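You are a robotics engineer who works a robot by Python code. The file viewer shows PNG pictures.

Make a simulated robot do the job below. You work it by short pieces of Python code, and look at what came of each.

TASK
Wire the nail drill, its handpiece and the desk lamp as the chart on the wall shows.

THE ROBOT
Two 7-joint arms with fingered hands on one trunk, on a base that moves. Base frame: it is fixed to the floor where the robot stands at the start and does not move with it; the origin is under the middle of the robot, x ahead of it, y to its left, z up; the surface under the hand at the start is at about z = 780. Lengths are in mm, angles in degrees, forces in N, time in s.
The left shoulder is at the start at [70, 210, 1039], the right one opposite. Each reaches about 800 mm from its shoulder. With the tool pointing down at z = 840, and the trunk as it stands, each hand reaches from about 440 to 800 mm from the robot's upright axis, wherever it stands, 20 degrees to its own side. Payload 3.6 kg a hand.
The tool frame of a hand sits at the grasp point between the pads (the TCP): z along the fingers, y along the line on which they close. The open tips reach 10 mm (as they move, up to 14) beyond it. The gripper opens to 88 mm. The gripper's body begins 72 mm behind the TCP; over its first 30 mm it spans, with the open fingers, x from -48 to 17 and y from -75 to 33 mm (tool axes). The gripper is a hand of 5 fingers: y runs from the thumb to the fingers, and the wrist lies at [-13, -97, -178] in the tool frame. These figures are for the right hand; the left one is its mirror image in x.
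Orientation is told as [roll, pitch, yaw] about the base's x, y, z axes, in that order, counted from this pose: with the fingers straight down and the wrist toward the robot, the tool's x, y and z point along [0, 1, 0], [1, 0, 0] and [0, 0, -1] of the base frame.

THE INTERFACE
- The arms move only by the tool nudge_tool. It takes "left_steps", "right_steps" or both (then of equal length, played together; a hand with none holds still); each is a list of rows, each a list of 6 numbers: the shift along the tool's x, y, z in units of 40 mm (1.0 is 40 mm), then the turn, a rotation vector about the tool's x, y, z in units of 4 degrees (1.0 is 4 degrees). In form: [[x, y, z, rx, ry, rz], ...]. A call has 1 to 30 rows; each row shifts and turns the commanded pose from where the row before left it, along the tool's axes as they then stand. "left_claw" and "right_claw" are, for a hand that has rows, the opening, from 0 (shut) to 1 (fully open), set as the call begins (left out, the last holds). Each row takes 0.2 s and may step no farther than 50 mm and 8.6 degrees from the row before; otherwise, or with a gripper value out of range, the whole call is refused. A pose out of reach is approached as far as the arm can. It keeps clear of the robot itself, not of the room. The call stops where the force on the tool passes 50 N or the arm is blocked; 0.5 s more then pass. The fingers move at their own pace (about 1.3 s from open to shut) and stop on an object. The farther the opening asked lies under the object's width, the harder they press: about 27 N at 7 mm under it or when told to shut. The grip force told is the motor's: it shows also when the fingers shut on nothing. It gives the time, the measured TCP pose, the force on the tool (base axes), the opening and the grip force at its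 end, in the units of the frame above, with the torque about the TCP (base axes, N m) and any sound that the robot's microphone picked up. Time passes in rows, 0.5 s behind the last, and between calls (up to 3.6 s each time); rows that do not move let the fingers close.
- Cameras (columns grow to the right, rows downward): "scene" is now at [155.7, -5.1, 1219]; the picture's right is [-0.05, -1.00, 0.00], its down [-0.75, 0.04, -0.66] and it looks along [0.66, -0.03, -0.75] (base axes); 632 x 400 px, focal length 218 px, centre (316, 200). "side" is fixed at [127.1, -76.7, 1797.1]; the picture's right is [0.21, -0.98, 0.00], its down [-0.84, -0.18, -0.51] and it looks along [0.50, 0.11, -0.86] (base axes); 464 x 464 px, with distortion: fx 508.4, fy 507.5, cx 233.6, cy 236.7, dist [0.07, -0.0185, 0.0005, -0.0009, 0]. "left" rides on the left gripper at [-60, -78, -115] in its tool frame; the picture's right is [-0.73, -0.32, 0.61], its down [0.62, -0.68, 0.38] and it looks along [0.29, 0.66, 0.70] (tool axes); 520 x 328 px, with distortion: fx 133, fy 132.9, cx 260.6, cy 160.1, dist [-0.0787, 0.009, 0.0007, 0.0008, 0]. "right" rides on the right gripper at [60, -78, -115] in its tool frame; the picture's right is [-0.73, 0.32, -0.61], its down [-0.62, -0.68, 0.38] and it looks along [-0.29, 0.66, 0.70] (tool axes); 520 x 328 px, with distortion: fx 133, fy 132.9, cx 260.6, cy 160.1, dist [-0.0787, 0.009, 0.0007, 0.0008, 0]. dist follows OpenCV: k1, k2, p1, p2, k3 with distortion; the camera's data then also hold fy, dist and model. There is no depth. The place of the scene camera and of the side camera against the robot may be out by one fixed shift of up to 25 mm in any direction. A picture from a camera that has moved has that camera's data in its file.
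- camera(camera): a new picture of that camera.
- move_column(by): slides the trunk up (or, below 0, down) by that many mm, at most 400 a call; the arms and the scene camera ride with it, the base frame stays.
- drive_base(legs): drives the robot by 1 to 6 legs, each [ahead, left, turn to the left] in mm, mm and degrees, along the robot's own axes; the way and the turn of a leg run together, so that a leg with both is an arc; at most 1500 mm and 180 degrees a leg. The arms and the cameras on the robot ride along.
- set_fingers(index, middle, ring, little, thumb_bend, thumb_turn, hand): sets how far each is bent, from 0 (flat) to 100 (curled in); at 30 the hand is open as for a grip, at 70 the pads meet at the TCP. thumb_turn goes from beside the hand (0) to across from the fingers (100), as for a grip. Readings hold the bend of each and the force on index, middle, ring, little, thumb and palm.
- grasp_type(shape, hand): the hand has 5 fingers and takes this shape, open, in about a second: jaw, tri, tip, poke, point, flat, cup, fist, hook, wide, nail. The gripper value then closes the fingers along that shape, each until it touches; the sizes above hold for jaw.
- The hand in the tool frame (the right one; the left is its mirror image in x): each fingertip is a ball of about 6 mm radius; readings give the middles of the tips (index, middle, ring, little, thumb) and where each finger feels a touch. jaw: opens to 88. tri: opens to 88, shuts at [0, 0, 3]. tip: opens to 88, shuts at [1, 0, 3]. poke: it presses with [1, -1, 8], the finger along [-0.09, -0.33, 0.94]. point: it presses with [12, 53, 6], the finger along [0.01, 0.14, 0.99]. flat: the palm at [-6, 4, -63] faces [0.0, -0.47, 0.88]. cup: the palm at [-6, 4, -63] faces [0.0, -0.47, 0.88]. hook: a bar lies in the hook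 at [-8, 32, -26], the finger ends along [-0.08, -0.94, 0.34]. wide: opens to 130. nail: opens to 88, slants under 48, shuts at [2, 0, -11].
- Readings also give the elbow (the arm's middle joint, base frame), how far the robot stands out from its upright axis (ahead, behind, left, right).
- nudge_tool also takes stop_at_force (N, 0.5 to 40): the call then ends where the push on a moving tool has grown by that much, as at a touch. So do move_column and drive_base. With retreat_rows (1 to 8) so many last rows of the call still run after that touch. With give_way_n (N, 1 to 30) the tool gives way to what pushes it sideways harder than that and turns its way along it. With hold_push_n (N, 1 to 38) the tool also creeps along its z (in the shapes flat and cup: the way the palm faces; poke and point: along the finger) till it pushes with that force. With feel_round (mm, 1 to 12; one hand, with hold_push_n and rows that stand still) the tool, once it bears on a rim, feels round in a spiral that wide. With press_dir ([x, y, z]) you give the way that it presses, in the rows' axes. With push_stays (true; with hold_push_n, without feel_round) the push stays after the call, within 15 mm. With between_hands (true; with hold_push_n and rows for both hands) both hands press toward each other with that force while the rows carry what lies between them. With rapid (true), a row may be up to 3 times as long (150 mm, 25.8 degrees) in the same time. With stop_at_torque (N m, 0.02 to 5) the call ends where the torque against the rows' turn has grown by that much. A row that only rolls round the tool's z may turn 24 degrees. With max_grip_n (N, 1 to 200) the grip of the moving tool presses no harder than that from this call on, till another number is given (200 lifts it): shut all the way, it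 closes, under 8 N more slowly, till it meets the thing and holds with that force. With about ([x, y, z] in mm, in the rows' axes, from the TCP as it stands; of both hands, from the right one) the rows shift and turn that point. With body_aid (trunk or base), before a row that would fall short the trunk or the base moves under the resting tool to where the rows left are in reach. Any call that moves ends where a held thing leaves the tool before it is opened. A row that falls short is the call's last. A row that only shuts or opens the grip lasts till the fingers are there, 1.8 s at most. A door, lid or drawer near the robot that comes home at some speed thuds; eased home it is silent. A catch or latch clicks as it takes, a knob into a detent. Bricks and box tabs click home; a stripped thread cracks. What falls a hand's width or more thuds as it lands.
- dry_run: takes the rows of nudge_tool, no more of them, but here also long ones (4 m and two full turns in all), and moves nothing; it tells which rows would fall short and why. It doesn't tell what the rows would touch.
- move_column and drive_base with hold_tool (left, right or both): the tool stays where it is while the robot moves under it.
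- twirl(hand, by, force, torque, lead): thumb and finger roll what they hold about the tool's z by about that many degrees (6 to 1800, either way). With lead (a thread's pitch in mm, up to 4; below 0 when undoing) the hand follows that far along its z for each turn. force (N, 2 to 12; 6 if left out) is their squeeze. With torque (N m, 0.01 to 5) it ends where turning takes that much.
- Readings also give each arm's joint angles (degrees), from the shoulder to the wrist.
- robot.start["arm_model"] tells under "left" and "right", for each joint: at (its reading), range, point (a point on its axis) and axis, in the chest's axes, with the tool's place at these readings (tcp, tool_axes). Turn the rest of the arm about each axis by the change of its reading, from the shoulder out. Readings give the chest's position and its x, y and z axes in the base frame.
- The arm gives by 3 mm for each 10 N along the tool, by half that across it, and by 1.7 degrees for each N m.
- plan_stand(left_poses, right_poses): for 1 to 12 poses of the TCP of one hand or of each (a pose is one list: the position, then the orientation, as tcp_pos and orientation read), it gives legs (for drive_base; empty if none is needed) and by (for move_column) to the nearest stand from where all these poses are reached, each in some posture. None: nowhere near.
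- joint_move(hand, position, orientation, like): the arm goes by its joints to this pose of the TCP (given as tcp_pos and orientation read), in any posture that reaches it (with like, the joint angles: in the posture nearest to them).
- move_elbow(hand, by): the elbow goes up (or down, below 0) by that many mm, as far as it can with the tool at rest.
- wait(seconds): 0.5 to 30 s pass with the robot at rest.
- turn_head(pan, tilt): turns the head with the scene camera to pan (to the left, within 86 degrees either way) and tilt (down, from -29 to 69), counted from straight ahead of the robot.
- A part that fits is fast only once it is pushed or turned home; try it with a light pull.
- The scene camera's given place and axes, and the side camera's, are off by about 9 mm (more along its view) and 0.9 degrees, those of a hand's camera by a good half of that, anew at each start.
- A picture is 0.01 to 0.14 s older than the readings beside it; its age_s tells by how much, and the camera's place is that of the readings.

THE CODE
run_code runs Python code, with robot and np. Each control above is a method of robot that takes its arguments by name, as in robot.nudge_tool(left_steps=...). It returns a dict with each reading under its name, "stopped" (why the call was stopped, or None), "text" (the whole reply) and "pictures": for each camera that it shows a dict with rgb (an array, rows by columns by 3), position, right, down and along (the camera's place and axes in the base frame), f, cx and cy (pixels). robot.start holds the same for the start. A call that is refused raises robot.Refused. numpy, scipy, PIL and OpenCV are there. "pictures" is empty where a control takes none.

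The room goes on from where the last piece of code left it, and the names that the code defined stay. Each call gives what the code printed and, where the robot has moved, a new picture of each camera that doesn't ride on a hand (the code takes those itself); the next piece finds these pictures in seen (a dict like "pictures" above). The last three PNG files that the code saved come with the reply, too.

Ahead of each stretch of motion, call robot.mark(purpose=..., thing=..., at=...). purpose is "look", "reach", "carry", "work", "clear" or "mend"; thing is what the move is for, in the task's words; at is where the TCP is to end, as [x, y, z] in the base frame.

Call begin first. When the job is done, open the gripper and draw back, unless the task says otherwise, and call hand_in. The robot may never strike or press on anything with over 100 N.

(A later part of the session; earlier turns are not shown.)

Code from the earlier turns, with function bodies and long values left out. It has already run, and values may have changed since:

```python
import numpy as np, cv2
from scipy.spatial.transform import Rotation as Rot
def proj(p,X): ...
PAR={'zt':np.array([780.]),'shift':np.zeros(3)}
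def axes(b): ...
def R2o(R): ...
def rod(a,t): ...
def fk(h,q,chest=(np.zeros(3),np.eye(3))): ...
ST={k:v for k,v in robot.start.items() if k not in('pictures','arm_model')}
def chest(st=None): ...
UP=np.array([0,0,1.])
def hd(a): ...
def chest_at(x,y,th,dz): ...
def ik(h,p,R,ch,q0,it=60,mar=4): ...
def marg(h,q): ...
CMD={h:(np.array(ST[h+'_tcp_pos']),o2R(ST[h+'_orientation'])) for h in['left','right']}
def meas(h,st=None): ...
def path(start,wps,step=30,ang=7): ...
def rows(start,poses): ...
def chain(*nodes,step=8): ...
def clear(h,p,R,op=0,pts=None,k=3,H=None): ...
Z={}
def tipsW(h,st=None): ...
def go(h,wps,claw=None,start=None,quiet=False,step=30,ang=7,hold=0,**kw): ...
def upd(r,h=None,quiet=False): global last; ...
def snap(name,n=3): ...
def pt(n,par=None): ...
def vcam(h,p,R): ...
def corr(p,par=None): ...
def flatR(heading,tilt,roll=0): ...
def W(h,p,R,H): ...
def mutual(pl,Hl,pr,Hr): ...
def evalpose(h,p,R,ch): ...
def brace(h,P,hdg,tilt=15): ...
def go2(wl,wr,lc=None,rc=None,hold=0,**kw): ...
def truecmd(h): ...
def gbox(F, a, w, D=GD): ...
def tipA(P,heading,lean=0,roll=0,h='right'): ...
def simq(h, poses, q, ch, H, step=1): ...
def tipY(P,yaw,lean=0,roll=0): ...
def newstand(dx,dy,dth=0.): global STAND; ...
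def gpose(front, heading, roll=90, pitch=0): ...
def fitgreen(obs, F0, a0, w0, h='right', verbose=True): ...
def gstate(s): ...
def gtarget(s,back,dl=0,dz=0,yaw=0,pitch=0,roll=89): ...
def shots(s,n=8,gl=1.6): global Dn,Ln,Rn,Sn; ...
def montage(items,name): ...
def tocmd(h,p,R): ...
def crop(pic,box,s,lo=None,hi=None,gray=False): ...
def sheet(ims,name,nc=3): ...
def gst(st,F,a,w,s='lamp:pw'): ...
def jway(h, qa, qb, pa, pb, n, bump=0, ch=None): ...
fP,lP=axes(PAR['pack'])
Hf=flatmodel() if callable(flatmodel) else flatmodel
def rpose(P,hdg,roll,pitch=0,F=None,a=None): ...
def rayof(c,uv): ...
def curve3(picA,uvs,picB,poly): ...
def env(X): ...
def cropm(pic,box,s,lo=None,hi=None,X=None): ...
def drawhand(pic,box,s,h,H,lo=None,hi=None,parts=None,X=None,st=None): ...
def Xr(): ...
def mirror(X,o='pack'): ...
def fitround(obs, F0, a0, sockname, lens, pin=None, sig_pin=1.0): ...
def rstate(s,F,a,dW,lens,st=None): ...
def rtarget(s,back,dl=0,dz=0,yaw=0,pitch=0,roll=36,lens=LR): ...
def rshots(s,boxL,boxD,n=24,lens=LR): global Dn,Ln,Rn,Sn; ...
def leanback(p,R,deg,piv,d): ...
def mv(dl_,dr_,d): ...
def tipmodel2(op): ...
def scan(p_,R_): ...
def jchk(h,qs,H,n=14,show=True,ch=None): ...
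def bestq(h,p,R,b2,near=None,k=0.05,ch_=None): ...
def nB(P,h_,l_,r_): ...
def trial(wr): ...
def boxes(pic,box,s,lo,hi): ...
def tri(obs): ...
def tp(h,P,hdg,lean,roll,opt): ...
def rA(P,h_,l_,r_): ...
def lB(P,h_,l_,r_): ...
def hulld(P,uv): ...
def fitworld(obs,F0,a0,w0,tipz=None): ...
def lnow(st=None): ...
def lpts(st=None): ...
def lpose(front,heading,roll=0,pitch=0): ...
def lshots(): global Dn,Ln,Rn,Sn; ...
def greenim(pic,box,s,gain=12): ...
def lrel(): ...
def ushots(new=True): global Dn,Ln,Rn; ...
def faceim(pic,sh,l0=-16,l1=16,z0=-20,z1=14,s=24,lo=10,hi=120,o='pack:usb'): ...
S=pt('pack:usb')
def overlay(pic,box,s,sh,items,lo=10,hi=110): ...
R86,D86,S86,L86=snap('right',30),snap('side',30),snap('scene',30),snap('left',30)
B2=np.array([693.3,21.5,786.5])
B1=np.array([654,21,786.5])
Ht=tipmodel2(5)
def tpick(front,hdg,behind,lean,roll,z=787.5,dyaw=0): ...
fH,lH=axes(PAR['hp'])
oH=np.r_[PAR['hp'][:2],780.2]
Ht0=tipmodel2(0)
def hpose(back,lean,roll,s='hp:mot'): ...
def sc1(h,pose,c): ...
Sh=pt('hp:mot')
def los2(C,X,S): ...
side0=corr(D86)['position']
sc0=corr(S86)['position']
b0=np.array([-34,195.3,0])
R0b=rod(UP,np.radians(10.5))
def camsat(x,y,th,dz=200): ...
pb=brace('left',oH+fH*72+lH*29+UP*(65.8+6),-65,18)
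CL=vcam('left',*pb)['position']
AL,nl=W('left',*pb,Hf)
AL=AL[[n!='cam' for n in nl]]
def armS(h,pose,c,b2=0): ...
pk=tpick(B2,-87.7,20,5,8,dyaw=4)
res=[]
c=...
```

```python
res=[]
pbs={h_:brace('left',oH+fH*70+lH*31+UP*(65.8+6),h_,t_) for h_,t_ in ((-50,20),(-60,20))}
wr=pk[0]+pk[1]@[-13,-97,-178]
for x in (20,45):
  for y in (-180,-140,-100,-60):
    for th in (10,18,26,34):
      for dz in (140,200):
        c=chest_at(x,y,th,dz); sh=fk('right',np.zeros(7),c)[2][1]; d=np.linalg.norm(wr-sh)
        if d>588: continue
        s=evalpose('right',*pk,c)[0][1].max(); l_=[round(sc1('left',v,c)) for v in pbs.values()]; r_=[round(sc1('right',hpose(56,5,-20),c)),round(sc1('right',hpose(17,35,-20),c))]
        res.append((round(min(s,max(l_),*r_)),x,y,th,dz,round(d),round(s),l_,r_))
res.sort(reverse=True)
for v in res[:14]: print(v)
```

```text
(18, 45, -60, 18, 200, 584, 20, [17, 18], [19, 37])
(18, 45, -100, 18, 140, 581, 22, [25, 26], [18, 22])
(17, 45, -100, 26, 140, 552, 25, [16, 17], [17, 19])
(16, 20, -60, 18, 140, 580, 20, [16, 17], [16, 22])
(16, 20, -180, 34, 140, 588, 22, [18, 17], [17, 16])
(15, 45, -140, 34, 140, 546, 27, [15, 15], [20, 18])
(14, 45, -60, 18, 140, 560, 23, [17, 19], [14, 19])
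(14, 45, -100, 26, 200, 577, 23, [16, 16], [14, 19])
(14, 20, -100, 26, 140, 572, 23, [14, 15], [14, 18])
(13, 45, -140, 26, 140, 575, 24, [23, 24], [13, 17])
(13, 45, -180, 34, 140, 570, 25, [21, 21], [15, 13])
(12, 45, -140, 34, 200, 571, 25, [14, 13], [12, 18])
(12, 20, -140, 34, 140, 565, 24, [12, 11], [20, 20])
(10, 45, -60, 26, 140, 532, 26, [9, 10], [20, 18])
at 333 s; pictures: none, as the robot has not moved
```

```python
def report(h,pose,c,b2=1,every=2):
    sc,(Q,S_,E)=evalpose(h,*pose,c); m=S_[1,b2]; idx=np.where(m>2)[0]
    for i in idx[::every]:
        q=Q[1,b2,i]; pts=fk(h,q,c)[2]; A=np.array(chain(np.r_[pts[5],45],np.r_[pts[3],52],step=20)); Ee=env(A[:,:3]); cl=min((round((d-A[:,3]).min()),k) for k,d in Ee.items())
        print('   ',q.round().astype(int),'elbow',E[i].round().astype(int),round(m[i]),cl)
c=chest_at(45,-75,17,190)
print('pick'); report('right',pk,c)
print('hp0'); report('right',hpose(56,5,-15),c,every=3)
print('hp1'); report('right',hpose(17,35,-15),c,every=3)
print('brace'); report('left',pbs[-60],c,every=3)
```

```text
pick
    [  77   -6 -145   32   97  -38   64] elbow [ 438 -125 1139] 2 (22, 'head')
    [  76   -4 -137   32   89  -40   64] elbow [ 439 -130 1134] 10 (23, 'head')
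    [  74   -3 -129   32   82  -43   64] elbow [ 439 -136 1129] 18 (23, 'stem')
    [  72   -1 -122   32   75  -45   63] elbow [ 439 -140 1123] 18 (23, 'stem')
    [  70    0 -114   32   68  -47   62] elbow [ 438 -144 1117] 18 (24, 'stem')
    [  68    0 -106   32   61  -49   61] elbow [ 436 -147 1110] 19 (24, 'stem')
    [ 66   1 -99  32  54 -51  59] elbow [ 434 -150 1103] 19 (23, 'stem')
    [ 64   1 -91  32  48 -53  57] elbow [ 431 -151 1097] 18 (23, 'stem')
    [ 62   1 -83  32  41 -54  55] elbow [ 428 -152 1090] 18 (23, 'stem')
    [ 60   0 -75  32  35 -56  53] elbow [ 424 -152 1083] 18 (23, 'stem')
    [ 58   0 -68  32  28 -57  51] elbow [ 420 -150 1077] 17 (23, 'head')
    [ 56  -1 -60  32  22 -58  48] elbow [ 416 -148 1072] 16 (22, 'head')
    [ 54  -2 -52  32  16 -58  46] elbow [ 411 -145 1067] 15 (20, 'head')
    [ 53  -4 -45  32   9 -59  43] elbow [ 406 -142 1062] 14 (19, 'head')
    [ 51  -5 -37  32   3 -59  41] elbow [ 401 -137 1059] 12 (17, 'head')
    [ 50  -7 -30  32  -3 -59  38] elbow [ 396 -132 1056] 11 (15, 'head')
    [ 49  -9 -22  32 -10 -59  36] elbow [ 392 -127 1054] 9 (13, 'head')
    [ 48 -11 -14  32 -16 -58  33] elbow [ 387 -121 1053] 7 (10, 'head')
    [ 48 -13  -7  32 -23 -58  31] elbow [ 383 -115 1053] 5 (8, 'head')
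    [ 48 -15   1  32 -29 -57  28] elbow [ 380 -108 1054] 4 (5, 'head')
hp0
    [ -62   78   12  112  141  -35 -118] elbow [ 225 -554 1177] 4 (121, 'hp')
    [ -55   68   12  112  126  -42 -107] elbow [ 190 -551 1145] 11 (121, 'hp')
    [ -50   59   15  112  115  -51 -100] elbow [ 159 -539 1110] 16 (121, 'hp')
    [-45  50  18 112 106 -60 -96] elbow [ 133 -518 1074] 21 (121, 'hp')
    [-40  40  22 112  98 -70 -93] elbow [ 115 -490 1040] 11 (121, 'hp')
hp1
    [ -60   62   11  114  154  -22 -158] elbow [ 154 -548 1135] 6 (127, 'hp')
    [ -56   53   14  114  131  -28 -139] elbow [ 119 -531 1105] 10 (127, 'hp')
    [ -52   43   18  114  116  -37 -128] elbow [  91 -507 1073] 14 (127, 'hp')
    [ -47   34   22  114  105  -47 -123] elbow [  70 -475 1042] 19 (127, 'hp')
    [ -43   25   27  114   98  -57 -120] elbow [  58 -439 1012] 23 (127, 'hp')
    [ -37   16   32  114   91  -67 -119] elbow [  54 -398  985] 14 (127, 'hp')
    [ -32    8   38  114   85  -77 -120] elbow [  60 -355  962] 4 (127, 'hp')
brace
    [ 20 -10 -55  82  25 -58 -26] elbow [185 106 956] 4 (45, 'knob')
    [ 26  -6 -63  82  29 -55 -17] elbow [208 132 966] 15 (45, 'knob')
    [ 33  -3 -72  82  33 -51  -8] elbow [233 154 981] 20 (52, 'knob')
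    [ 41  -2 -81  82  36 -46   0] elbow [ 257  170 1003] 21 (61, 'head')
    [ 48  -1 -90  82  38 -41  10] elbow [ 281  181 1028] 22 (53, 'head')
    [ 56  -2 -99  82  39 -36  20] elbow [ 303  184 1057] 21 (45, 'head')
    [  64   -3 -108   82   39  -31   31] elbow [ 322  182 1087] 20 (40, 'head')
    [  71   -6 -116   82   36  -26   45] elbow [ 337  172 1119] 17 (38, 'head')
    [  77  -10 -125   82   29  -22   61] elbow [ 348  156 1150] 13 (40, 'head')
    [  83  -15 -133   82   18  -18   83] elbow [ 355  135 1178] 8 (46, 'head')
    [  89  -21 -140   82    2  -17  109] elbow [ 356  109 1204] 2 (54, 'head')
at 333 s; pictures: none, as the robot has not moved
```

```python
def basepose(): x,y,t=ST['robot x, y, heading']; return np.array([x,y,0.]),rod(UP,np.radians(t))
def ride(pose,a,b):
    Ra,Rb=rod(UP,np.radians(a[2])),rod(UP,np.radians(b[2])); M=Rb@Ra.T
    return np.r_[b[:2],0]+M@(pose[0]-np.r_[a[:2],0]),M@pose[1]
cur=np.array(ST['robot x, y, heading']); SP=np.array([25,-30,27.]); cP=chest_at(*SP,198)
report('right',pk,cP,every=3)
hov=(pk[0]+[0,0,45],pk[1])
TrP=(np.array([530,-110,930.]),pk[1]); Tr=ride(TrP,SP,cur)
Tl=ride((np.array([260,250,965.]),flatR(-35,18,4)),SP,cur); print(Tr[0].round(),R2o(Tr[1]).round(),Tl[0].round(),R2o(Tl[1]).round())
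p0r=(truecmd('right'),CMD['right'][1])
wr_=[(p0r[0]+[-12,-10,45],p0r[1]),Tr]
Pr=path(p0r,wr_); qs=simq('right',Pr,np.array(ST['right_joint angles']),chest(),Hf,3)
Pl=path(CMD['left'],[Tl]); ql=simq('left',Pl,np.array(ST['left_joint angles']),chest(),Ht,3)
print(len(Pr),len(Pl),min(mutual(Pl[min(k,len(Pl)-1)],Ht,Pr[k],Hf) for k in range(len(Pr))))
for t in (0.25,.5,.75,1): 
    s=cur*(1-t)+SP*t; print(clear('right',*ride(Tr,cur,s),H=Ht,k=1),clear('left',*ride(Tl,cur,s),H=Ht,k=1))
P2=path(TrP,[(np.array([660,-20,870.]),pk[1]),hov,pk]); simq('right',P2,qs[-1],cP,Ht,2);
```

```text
[  84   17 -143   56   77  -34   82] elbow [ 479 -118 1182] 4 (25, 'stem')
    [  80   21 -131   56   69  -40   80] elbow [ 479 -136 1167] 16 (25, 'stem')
    [  75   24 -119   56   61  -45   76] elbow [ 476 -152 1149] 23 (25, 'stem')
    [  69   26 -106   56   53  -50   72] elbow [ 471 -163 1130] 23 (25, 'stem')
    [ 63  27 -92  56  46 -54  67] elbow [ 463 -171 1109] 23 (25, 'stem')
    [ 57  27 -79  56  38 -58  62] elbow [ 452 -175 1088] 22 (25, 'stem')
    [ 51  25 -65  56  30 -61  56] elbow [ 440 -174 1067] 20 (25, 'stem')
    [ 46  22 -53  56  22 -64  51] elbow [ 426 -168 1049] 17 (23, 'stem')
    [ 42  19 -41  56  14 -65  44] elbow [ 411 -158 1033] 16 (22, 'stem')
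    [ 39  14 -29  56   6 -67  38] elbow [ 397 -145 1020] 14 (18, 'head')
    [ 36   9 -18  56  -2 -67  32] elbow [ 383 -128 1010] 8 (12, 'head')
    [ 35   4  -7  56 -10 -66  26] elbow [ 370 -109 1005] 3 (4, 'head')
[427. -25. 930.] [ -5.   8. -10.] [271. 397. 965.] [  4. -10. -53.]
margin 12 hand clearance (7, 'head', 'palm', 6)
[[  77   52 -115  117   29  -37   53]
 [  88   57 -123  125   29  -45   67]
 [  92   63 -125  129   32  -55   78]
 [  98   67 -127  130   38  -64   87]]
margin 1 hand clearance (78, 'gR', 'index', 0)
[[ 52  50 -89 131  24 -44   1]
 [ -3  33 -17 139  48 -75 -34]]
12 6 (103, 'index', 'thumb')
[(54, 'head', 'palm')] [(165, 'pack', 'index')]
[(54, 'head', 'cam')] [(162, 'pack', 'index')]
[(59, 'head', 'cam')] [(166, 'gR', 'index')]
[(72, 'head', 'cam')] [(141, 'drill', 'index')]
margin 13 hand clearance (11, 'head', 'cam', 3)
[[ 103   64 -133  123   45  -65   95]
 [ 100   54 -131  110   48  -59   94]
 [  96   45 -131   96   54  -53   90]
 [  92   35 -131   81   61  -47   87]
 [  87   24 -132   65   70  -43   81]
 [  80   21 -131   56   69  -40   80]]
at 333 s; pictures: scene, side
```

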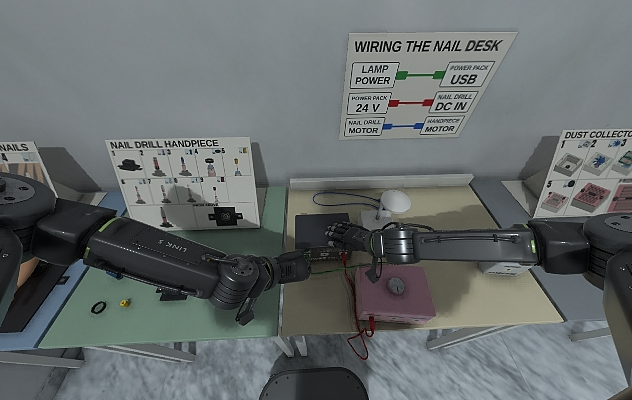

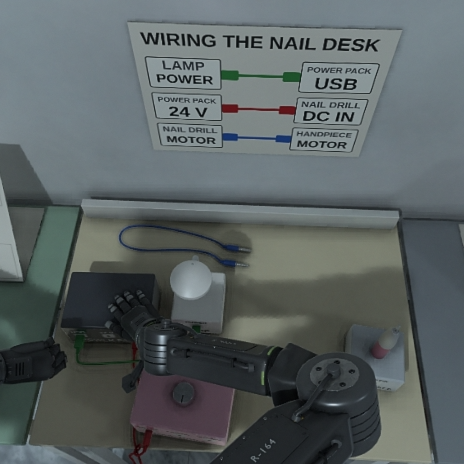

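```python
TrP=(np.array([535,-125,915.]),pk[1]); Tr=ride(TrP,SP,cur); print(Tr[0].round())
def mixR(Ra,Rb,t): return Rot.from_rotvec(Rot.from_matrix(Rb@Ra.T).as_rotvec()*t).as_matrix()@Ra
wr_=[(p0r[0]+[-18,-12,36],p0r[1]),(np.array([385,55,895.]),mixR(p0r[1],Tr[1],0.5)),Tr]
Pr=path(p0r,wr_); qs=simq('right',Pr,np.array(ST['right_joint angles']),chest(),Hf,3)
Tl=(np.array([385,350,960.]),flatR(-55,18,4))
Pl=path(CMD['left'],[Tl],step=12,ang=4.5); ql=simq('left',Pl,np.array(ST['left_joint angles']),chest(),Ht,3)
print(len(Pr),len(Pl),min(mutual(Pl[min(k,len(Pl)-1)],Ht,Pr[k],Hf) for k in range(len(Pr))))
SH=np.array([-40,-150,0.])
for t in (0.25,.5,.75,1): 
    s=cur*(1-t)+SP*t; s2=SP*(1-t)+SH*t; print(clear('right',*ride(Tr,cur,s),H=Ht,k=1),clear('left',*ride(Tl,cur,s),H=Ht,k=1),clear('left',*ride(Tl,cur,s2),H=Hf,k=1))
wp2=[(np.array([670,-85,860.]),pk[1]),(np.array([694,-10,840.]),pk[1]),hov]
P2=path(TrP,wp2+[pk]); simq('right',P2,qs[-1],cP,Ht,2);
print([clear('right',*p,H=Hf,k=1)[0] for p in Pr])
```

```text
[428. -41. 915.]
margin 10 hand clearance (4, 'pack', 'middle', 0)
[[  71   53 -109  117   30  -39   49]
 [  73   61 -109  127   27  -49   61]
 [  73   68 -108  134   26  -61   74]
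 [  74   73 -104  131   34  -67   80]]
margin 16 hand clearance (62, 'pack', 'index', 1)
[[ 54  46 -91 127  24 -44  -1]
 [ 55  50 -84 126  40 -42  -2]
 [ 56  52 -78 123  56 -42  -3]]
12 9 (81, 'index', 'thumb')
[(56, 'head', 'cam')] [(92, 'pack', 'index')] [(9, 'head', 'middle')]
[(53, 'head', 'cam')] [(93, 'pack', 'index')] [(-18, 'head', 'little')]
[(61, 'head', 'cam')] [(94, 'pack', 'index')] [(30, 'head', 'little')]
[(77, 'head', 'cam')] [(97, 'pack', 'index')] [(83, 'head', 'flange')]
margin 15 hand clearance (23, 'stem', 'wrist', 12)
[[  94   70 -124  122   41  -65   89]
 [  93   63 -125  110   45  -58   87]
 [  91   55 -126   97   50  -51   83]
 [  89   46 -127   85   56  -47   82]
 [  85   36 -125   73   61  -46   79]
 [  83   27 -124   65   65  -47   78]
 [  80   21 -131   56   69  -40   80]]
[(4, 'pack', 'middle'), (22, 'pack', 'middle'), (25, 'pack', 'middle'), (28, 'pack', 'middle'), (34, 'pack', 'index'), (39, 'head', 'palm'), (42, 'head', 'palm'), (37, 'head', 'palm'), (34, 'head', 'palm'), (35, 'head', 'palm'), (35, 'head', 'thumb'), (42, 'head', 'thumb')]
at 333 s; pictures: none, as the robot has not moved
```

```python
Tl=(np.array([345,385,925.]),flatR(-55,18,4))
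for t in (0,.25,.5,.75,1): 
    s=cur*(1-t)+SP*t; s2=SP*(1-t)+SH*t; print(clear('left',*ride(Tl,cur,s),H=Ht,k=1),clear('left',*ride(Tl,cur,s2),H=Ht,k=1))
CMD['right']=p0r
Pl=path(CMD['left'],[Tl],step=10,ang=4); print(len(Pl))
robot.mark(purpose='clear',thing='power pack (bracing hand) and green plug',at=[float(v) for v in Tr[0]])
r=go2([Tl+(10,4)],wr_)
if r is not None:
    upd(robot.grasp_type(shape='tip',hand='right'),'right')
    print(CMD['right'][0].round(1),truecmd('right').round(1))
```

```text
[(98, 'pack', 'index')] [(93, 'pack', 'index')]
[(84, 'pack', 'index')] [(67, 'drill', 'index')]
[(80, 'pack', 'index')] [(51, 'drill', 'index')]
[(85, 'pack', 'index')] [(41, 'knob', 'index')]
[(93, 'pack', 'index')] [(50, 'knob', 'thumb')]
10
t 337.3 stopped: None
  left [344.9, 386.5, 926.7] [4.1, -10.2, -56.9] F [-0.8, 0.2, 0.5] T [-0.01, 0.02, 0.0] open 25.6 grip 0.0 q [104.0, 54.0, -139.0, 126.0, 25.0, -11.0, 49.0]
  right [426.6, -39.9, 916.2] [-5.0, 8.1, -10.3] F [0.2, -0.1, 0.3] T [0.03, 0.0, 0.0] open 0.0 grip 0.1 q [74.0, 76.0, -101.0, 128.0, 39.0, -72.0, 84.0]
  > left joints allow a turn about the tool's z of: [0.0, -70.0]
  > right joints allow a turn about the tool's z of: [10.0, -160.0]
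t 338.2 stopped: None
  right [426.5, -39.8, 916.2] [-5.0, 8.0, -10.3] F [0.0, 0.0, -0.3] T [-0.03, -0.04, 0.01] open 78.5 grip 0.0 q [74.0, 76.0, -101.0, 128.0, 39.0, -72.0, 84.0]
[428.  -40.6 915. ] [427.2 -40.9 918.1]
at 339 s; pictures: scene, side
```

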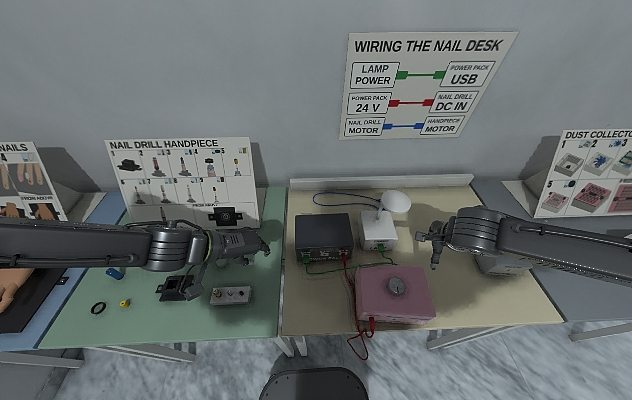

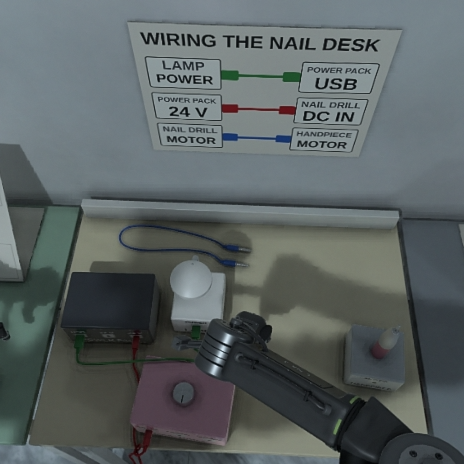

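```python
R87,D87,S87,L87=snap('right',20),snap('side',30),snap('scene',30),snap('left',20)
fL_,lL_=axes(PAR['lamp']); SL=pt('lamp:pw')
ims=[]
for pic,half,s in ((D87,(14,18),22),(S87,(11,13),30)):
    for Sx,f_ in((S,fP),(SL,fL_)):
        u=proj(corr(pic),[Sx-f_*12])[0].astype(int); box=(u[0]-half[0],u[1]-half[1],u[0]+half[0],u[1]+half[1])
        ims.append(overlay(pic,box,s,np.zeros(2),[(gbox(Sx,f_,UP),'red'),([Sx-f_*24.2,Sx-f_*34.5],'yellow')],10,170))
sheet(ims,'a.png',2)
ims=[]
for pic,Sx,f_ in((L87,S,fP),(R87,SL,fL_),(R87,S,fP)):
    u=proj(corr(pic),[Sx-f_*12])[0].astype(int); box=(max(u[0]-18,0),max(u[1]-18,0),u[0]+18,u[1]+18)
    if box[2]<520 and box[3]<328: ims.append(overlay(pic,box,18,np.zeros(2),[(gbox(Sx,f_,UP),'red'),([Sx-f_*24.2,Sx-f_*34.5],'yellow')],10,170))
sheet(ims,'b.png',3)
```

```text
at 398 s; pictures: a.png
```

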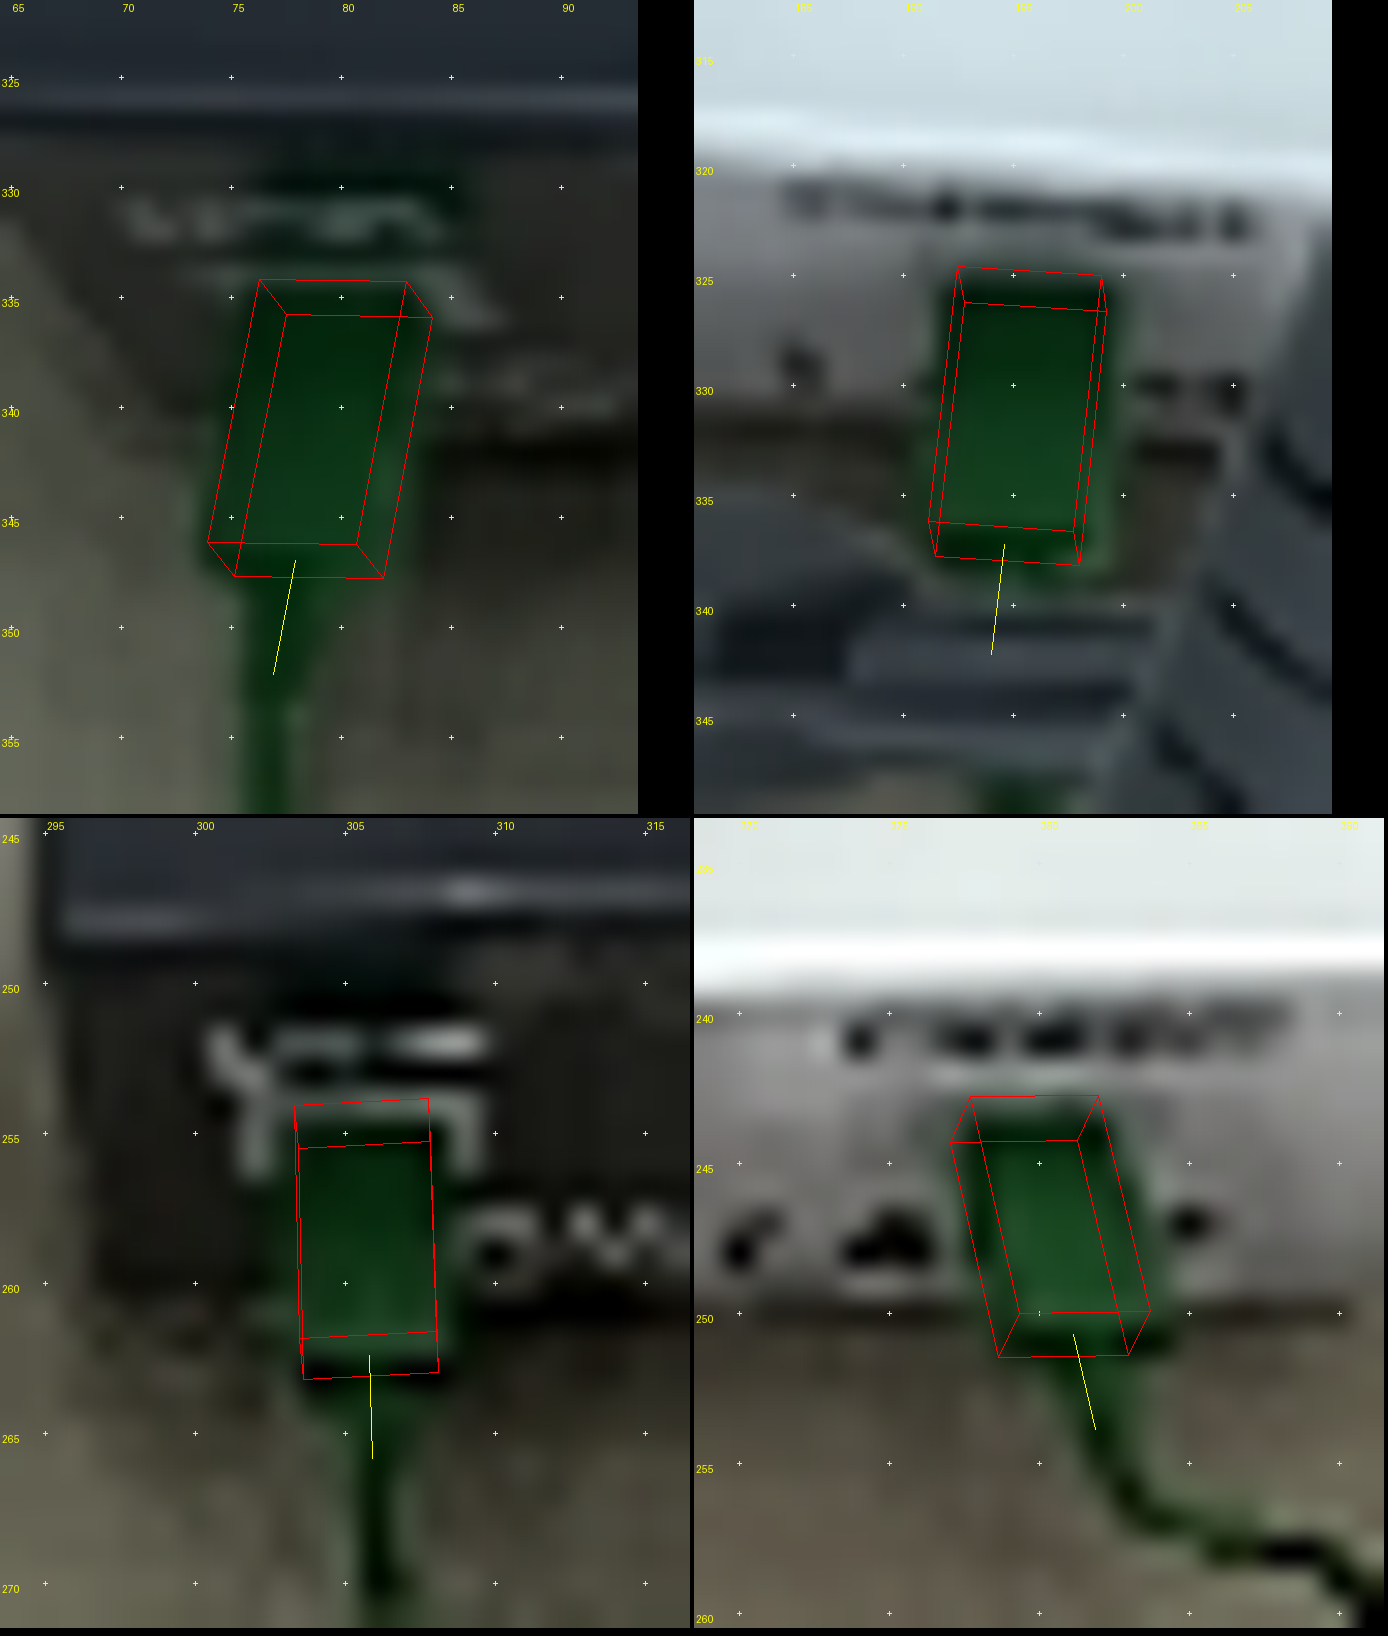

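```python
def legto(goal):
    x,y,t=ST['robot x, y, heading']; d=rod(UP,np.radians(-t))[:2,:2]@(np.array(goal[:2])-[x,y]); th=np.radians(goal[2]-t)
    if abs(th)>1e-4: d=np.linalg.solve(np.array([[np.sin(th),np.cos(th)-1],[1-np.cos(th),np.sin(th)]])/th,d)
    return [float(d[0]),float(d[1]),float(np.degrees(th))]
def drive(goal,**kw):
    a=np.array(ST['robot x, y, heading']); r=upd(robot.drive_base(legs=[legto(goal)],**kw)); b=np.array(ST['robot x, y, heading'])
    for h in('left','right'):
        if kw.get('hold_tool') not in(h,'both'): CMD[h]=ride(CMD[h],a,b)
    print('base',b); return r
CMD['right']=(truecmd('right'),CMD['right'][1])
print(legto(SP))
robot.mark(purpose='reach',thing='blue cable plug behind the lamp',at=[float(v) for v in TrP[0]])
r=drive(SP)
for h in('left','right'): print(CMD[h][0].round(1),R2o(CMD[h][1]).round(1))
```

```text
[-16.608766082061276, -233.11297477726302, 16.5]
t 402.8 stopped: None
  left [333.6, 260.2, 926.2] [4.1, -10.1, -40.3] F [0.0, 0.7, -0.2] T [-0.01, -0.02, 0.0] open 25.6 grip 0.0 q [104.0, 54.0, -140.0, 126.0, 25.0, -11.0, 49.0]
  right [534.6, -126.0, 915.0] [-5.0, 8.1, 6.3] F [0.2, -0.1, 0.3] T [0.03, -0.01, 0.0] open 76.6 grip 0.0 q [74.0, 76.0, -101.0, 128.0, 39.0, -72.0, 84.0]
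base [ 22.3 -29.5  26.9]
[332.3 259.5 925. ] [  3.9 -10.  -40.5]
[ 531.3 -125.9  918.1] [-5.   8.   6.2]
at 403 s; pictures: scene, side
```

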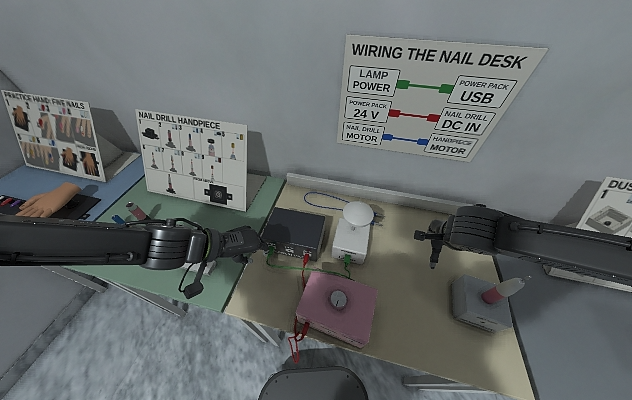

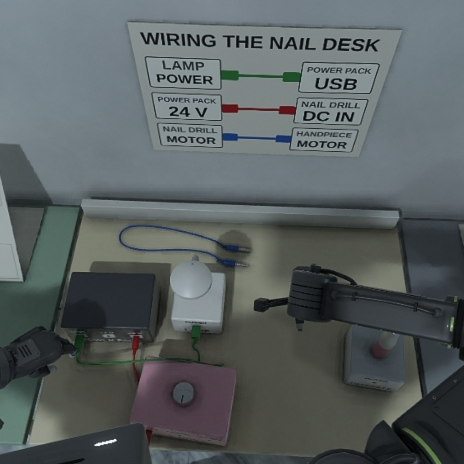

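```python
S88,R88,D88=snap('scene',8),snap('right',8),snap('side',6)
boxes(S88,(250,195,400,355),8,10,200).save('a.png')
a=boxes(S88,(440,265,525,345),10,10,200); b=boxes(R88,(140,40,420,290),3,10,220); sheet([a,b],'b.png',2)
```

```text
at 418 s; pictures: a.png, b.png
```

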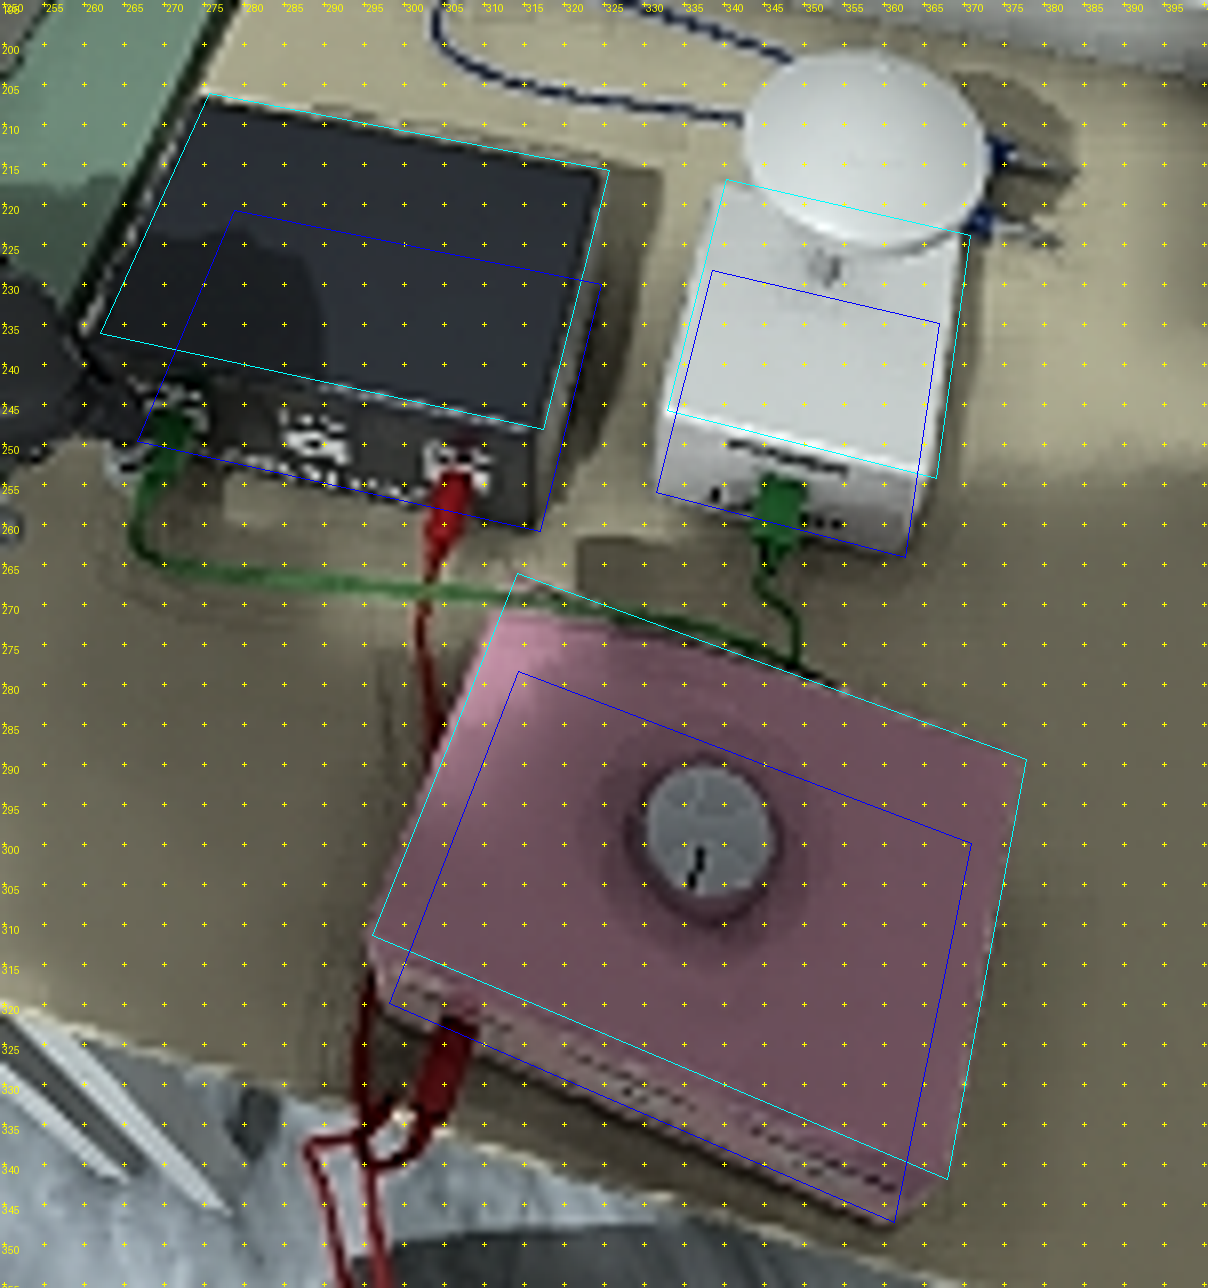

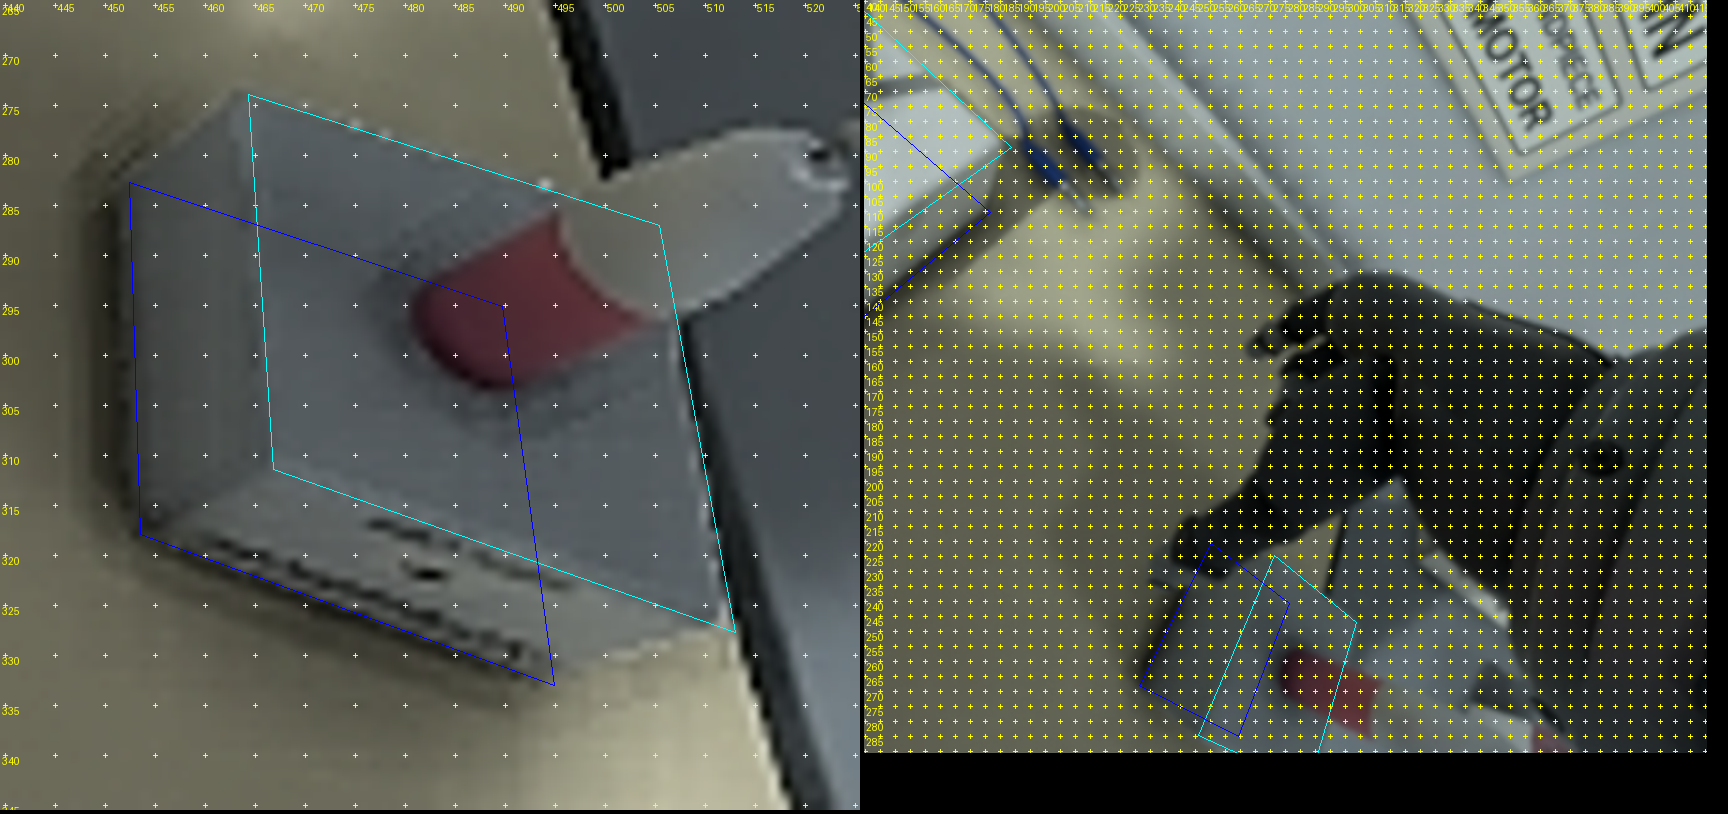

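```python
T=newstand(-1,1.5); B2[:2]=T(B2[:2]); B1[:2]=T(B1[:2])
fH,lH=axes(PAR['hp']); oH=np.r_[PAR['hp'][:2],780.2]; oD=np.r_[PAR['drill'][:2],780.2]
pk=tpick(B2,-87.7,20,5,8,dyaw=3); hov=(pk[0]+[0,0,28],pk[1])
def sim2(h,wps,H,q=None,start=None,c=None,step=30,ang=7,verbose=False):
    start=CMD[h] if start is None else start; q=np.array(ST[h+'_joint angles']) if q is None else q; c=chest() if c is None else c
    out=[]
    for p,R in path(start,wps,step,ang):
        q,ok=ik(h,p,R,c,q,mar=2); pts=fk(h,q,c)[2]; out.append((clear(h,p,R,0,pts,1,H)[0],p.round().astype(int).tolist(),round(marg(h,q)) if ok else -1,q.round().astype(int).tolist()))
    if verbose:
        for o in out: print(o)
    else: print('n',len(out),'min clear',min(out)[:2],'min margin',min((o[2],o[3]) for o in out),'end',out[-1][3])
    return q
wp2=[(np.array([665,-85,865.]),pk[1]),(np.array([692,-5,832.]),pk[1]),hov]
sim2('right',wp2+[pk],Ht,verbose=True)
print(robot.dry_run(right_steps=rows(CMD['right'],path(CMD['right'],wp2+[pk])))['text'][:600])
```

```text
((65, 'head', 'cam'), [558, -118, 908], 11, [74, 73, -101, 122, 41, -70, 83])
((55, 'head', 'cam'), [585, -110, 897], 14, [74, 69, -100, 115, 42, -67, 81])
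((53, 'head', 'cam'), [612, -101, 886], 16, [74, 65, -100, 108, 43, -65, 78])
((59, 'head', 'cam'), [638, -93, 876], 19, [74, 61, -100, 100, 45, -62, 76])
((71, 'head', 'cam'), [665, -85, 865], 22, [73, 57, -100, 92, 47, -59, 73])
((61, 'stem', 'cam'), [672, -65, 857], 22, [73, 53, -100, 87, 48, -59, 73])
((47, 'stem', 'cam'), [678, -45, 848], 23, [72, 48, -100, 83, 48, -58, 73])
((39, 'stem', 'cam'), [685, -25, 840], 23, [71, 44, -100, 78, 49, -58, 72])
((37, 'stem', 'cam'), [692, -5, 832], 24, [71, 39, -99, 72, 49, -57, 72])
((36, 'stem', 'cam'), [692, 19, 825], 24, [70, 35, -99, 68, 50, -57, 72])
((29, 'stem', 'wrist'), [693, 43, 818], 25, [70, 30, -99, 62, 50, -56, 71])
((23, 'stem', 'wrist'), [693, 43, 790], 28, [67, 27, -99, 56, 50, -53, 71])
every row is in reach
right fingertips at the last pose, as now bent (base frame): [[745.0, 49.0, 779.0], [698.0, 40.0, 827.0], [698.0, 27.0, 835.0], [699.0, 19.0, 842.0], [646.0, 39.0, 793.0]]
at 420 s; pictures: scene, side
```

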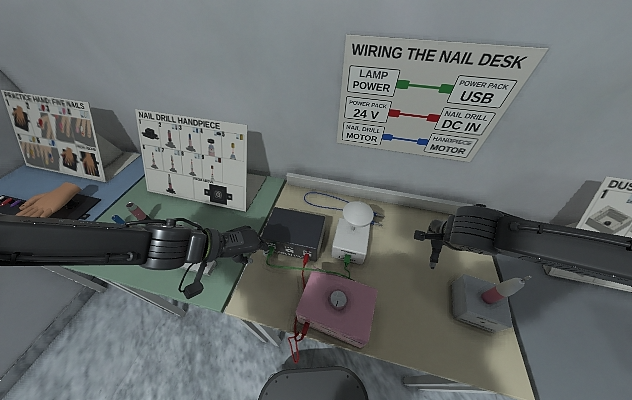

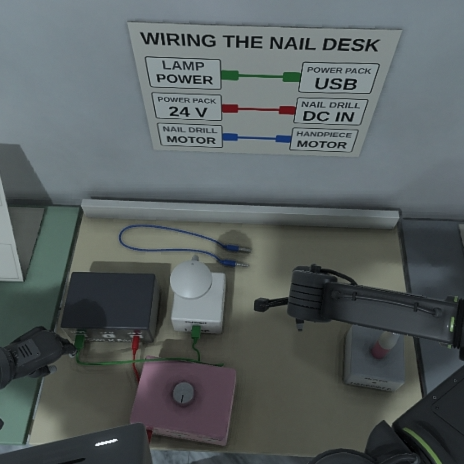

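```python
robot.mark(purpose='reach',thing='blue cable plug behind the lamp',at=[float(v) for v in pk[0]])
r=go('right',wp2,claw=0.27,hold=1)
print(ST['right_elbow'],tipsW('right')[[0,4]].round(1))
q=np.array(ST['right_joint angles']); print(clear('right',*meas('right'),0,fk('right',q,chest())[2],3,Ht))
R89,D89,S89=snap('right',10),snap('side',6),snap('scene',6)
def plugline(F,hdg): return [F+hd(hdg)*l for l in (28.5,0,-27.5,-37.5)]
mk=plugline(B2,-87.7)+plugline(B1,-87.7)+list(tipsW('right')[[0,4]])
u=proj(corr(R89),[B2])[0].astype(int)
cropm(R89,(u[0]-50,u[1]-35,u[0]+40,u[1]+45),12,10,200,mk).save('a.png')
sheet([cropm(D89,(205,225,285,285),11,10,200,mk),cropm(S89,(355,190,415,240),14,10,200,mk)],'b.png',2)
```

```text
t 424.3 stopped: None
  right [695.2, 44.5, 814.0] [-4.9, 8.1, 5.7] F [-0.1, -0.4, 0.0] T [-0.02, -0.05, -0.01] open 23.1 grip 0.1 q [69.0, 30.0, -98.0, 61.0, 50.0, -56.0, 70.0]
  > right joints allow a turn about the tool's z of: [50.0, -70.0]
[470.2, -179.1, 1133.2] [[711.5  45.8 808.3]
 [675.8  42.2 813.8]]
[(30, 'stem', 'wrist'), (39, 'head', 'forearm'), (59, 'lamp', 'thumb')]
at 424 s; pictures: scene, side, a.png, b.png
```

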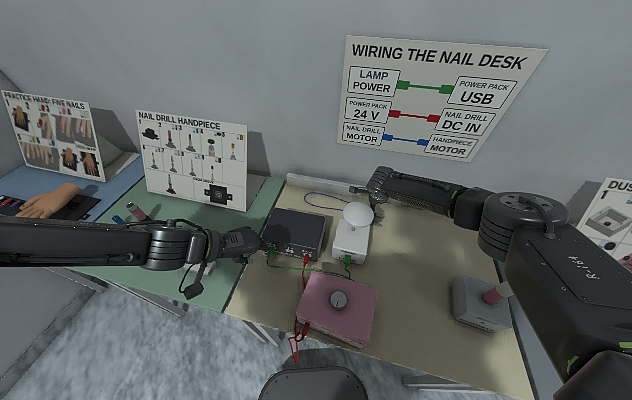

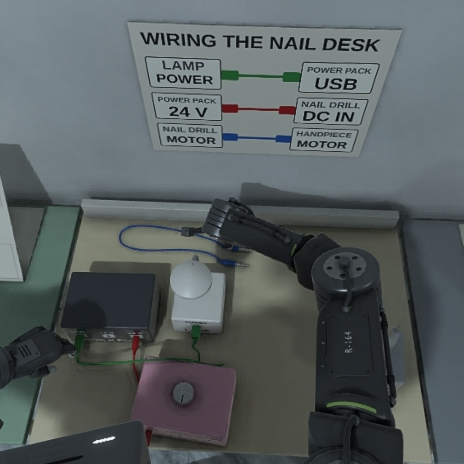

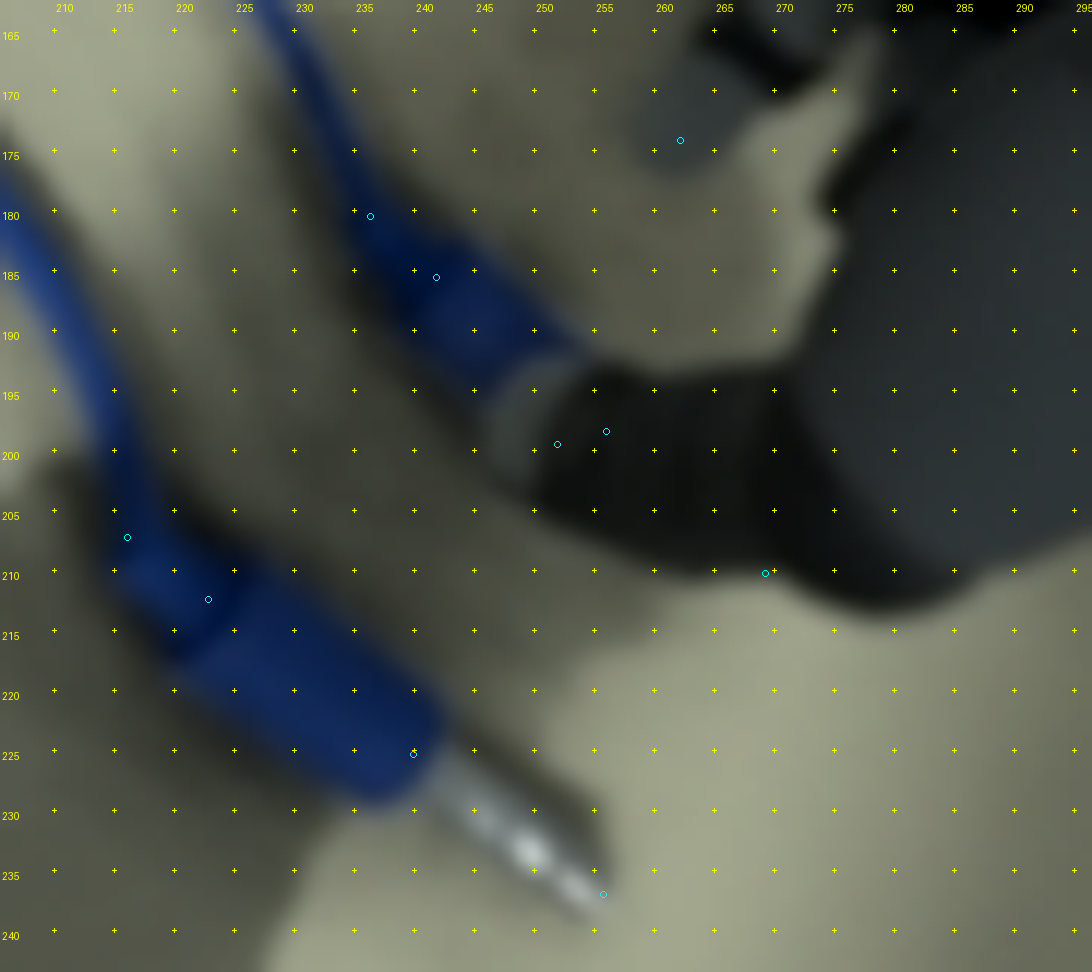

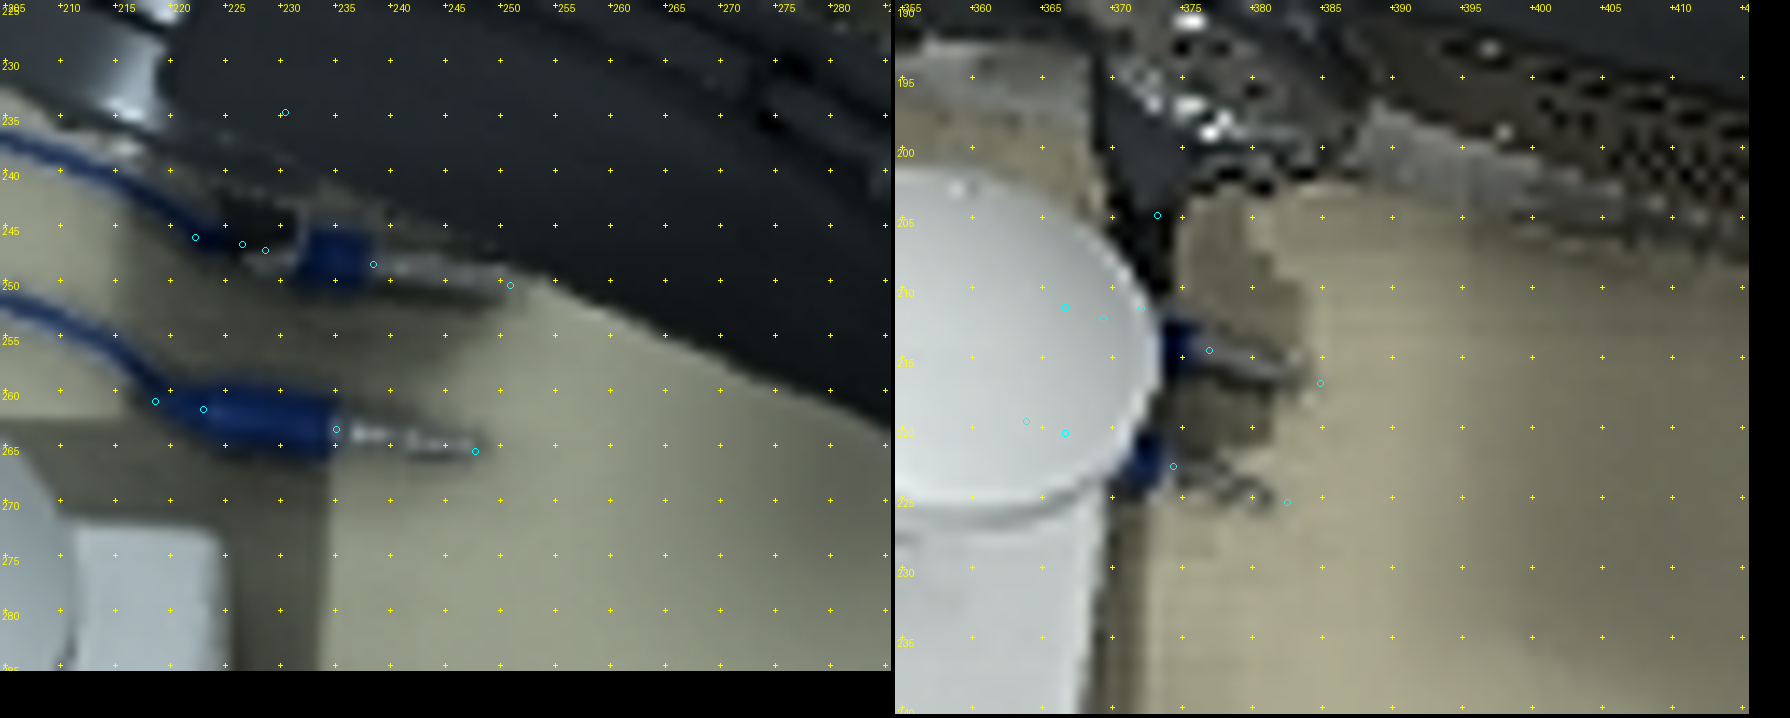

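```python
p,R=CMD['right']; pg=p+np.array([-2.5,-1.3,-22.0])
robot.mark(purpose='reach',thing='blue cable plug behind the lamp',at=[float(v) for v in pg])
r=go('right',[(pg+[0,0,14],R,8,5),(pg+[0,0,6],R,8,5),(pg-[0,0,5],R,2.5,5)],hold=1,stop_at_force=2.5)
print(tipsW('right')[[0,4]].round(1),ST['right_finger forces'],ST['right_touch'])
R90,D90=snap('right',8),snap('side',6)
mk=plugline(B2,-87.7)+plugline(B1,-87.7)+list(tipsW('right')[[0,4]])
u=proj(corr(R90),[B2])[0].astype(int)
sheet([cropm(R90,(u[0]-50,u[1]-35,u[0]+30,u[1]+45),11,5,150,mk),cropm(D90,(210,232,260,272),18,10,160,mk)],'a.png',2)
```

```text
t 426.6 stopped: stopped in row 8 (right hand): the force on the tool changed by as much as was asked; the commanded pose now lies on the row's line, as far along as the tool got
  right [693.1, 43.2, 792.8] [-4.9, 8.0, 5.7] F [-0.3, 0.9, 2.0] T [-0.01, -0.02, 0.03] open 23.6 grip 0.1 q [66.0, 28.0, -98.0, 57.0, 49.0, -53.0, 70.0]
  > right joints allow a turn about the tool's z of: [40.0, -40.0]
  > stopped in row 8 (right hand): the force on the tool changed by as much as was asked; the commanded pose now lies on the row's line, as far along as the tool got
[[709.4  44.5 787.1]
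 [673.7  40.9 792.5]] [1.0, 0.1, 0.0, 0.0, 0.0, 0.0] [[1.2, 18.7, 10.3], None, None, None, None]
at 427 s; pictures: scene, side, a.png
```

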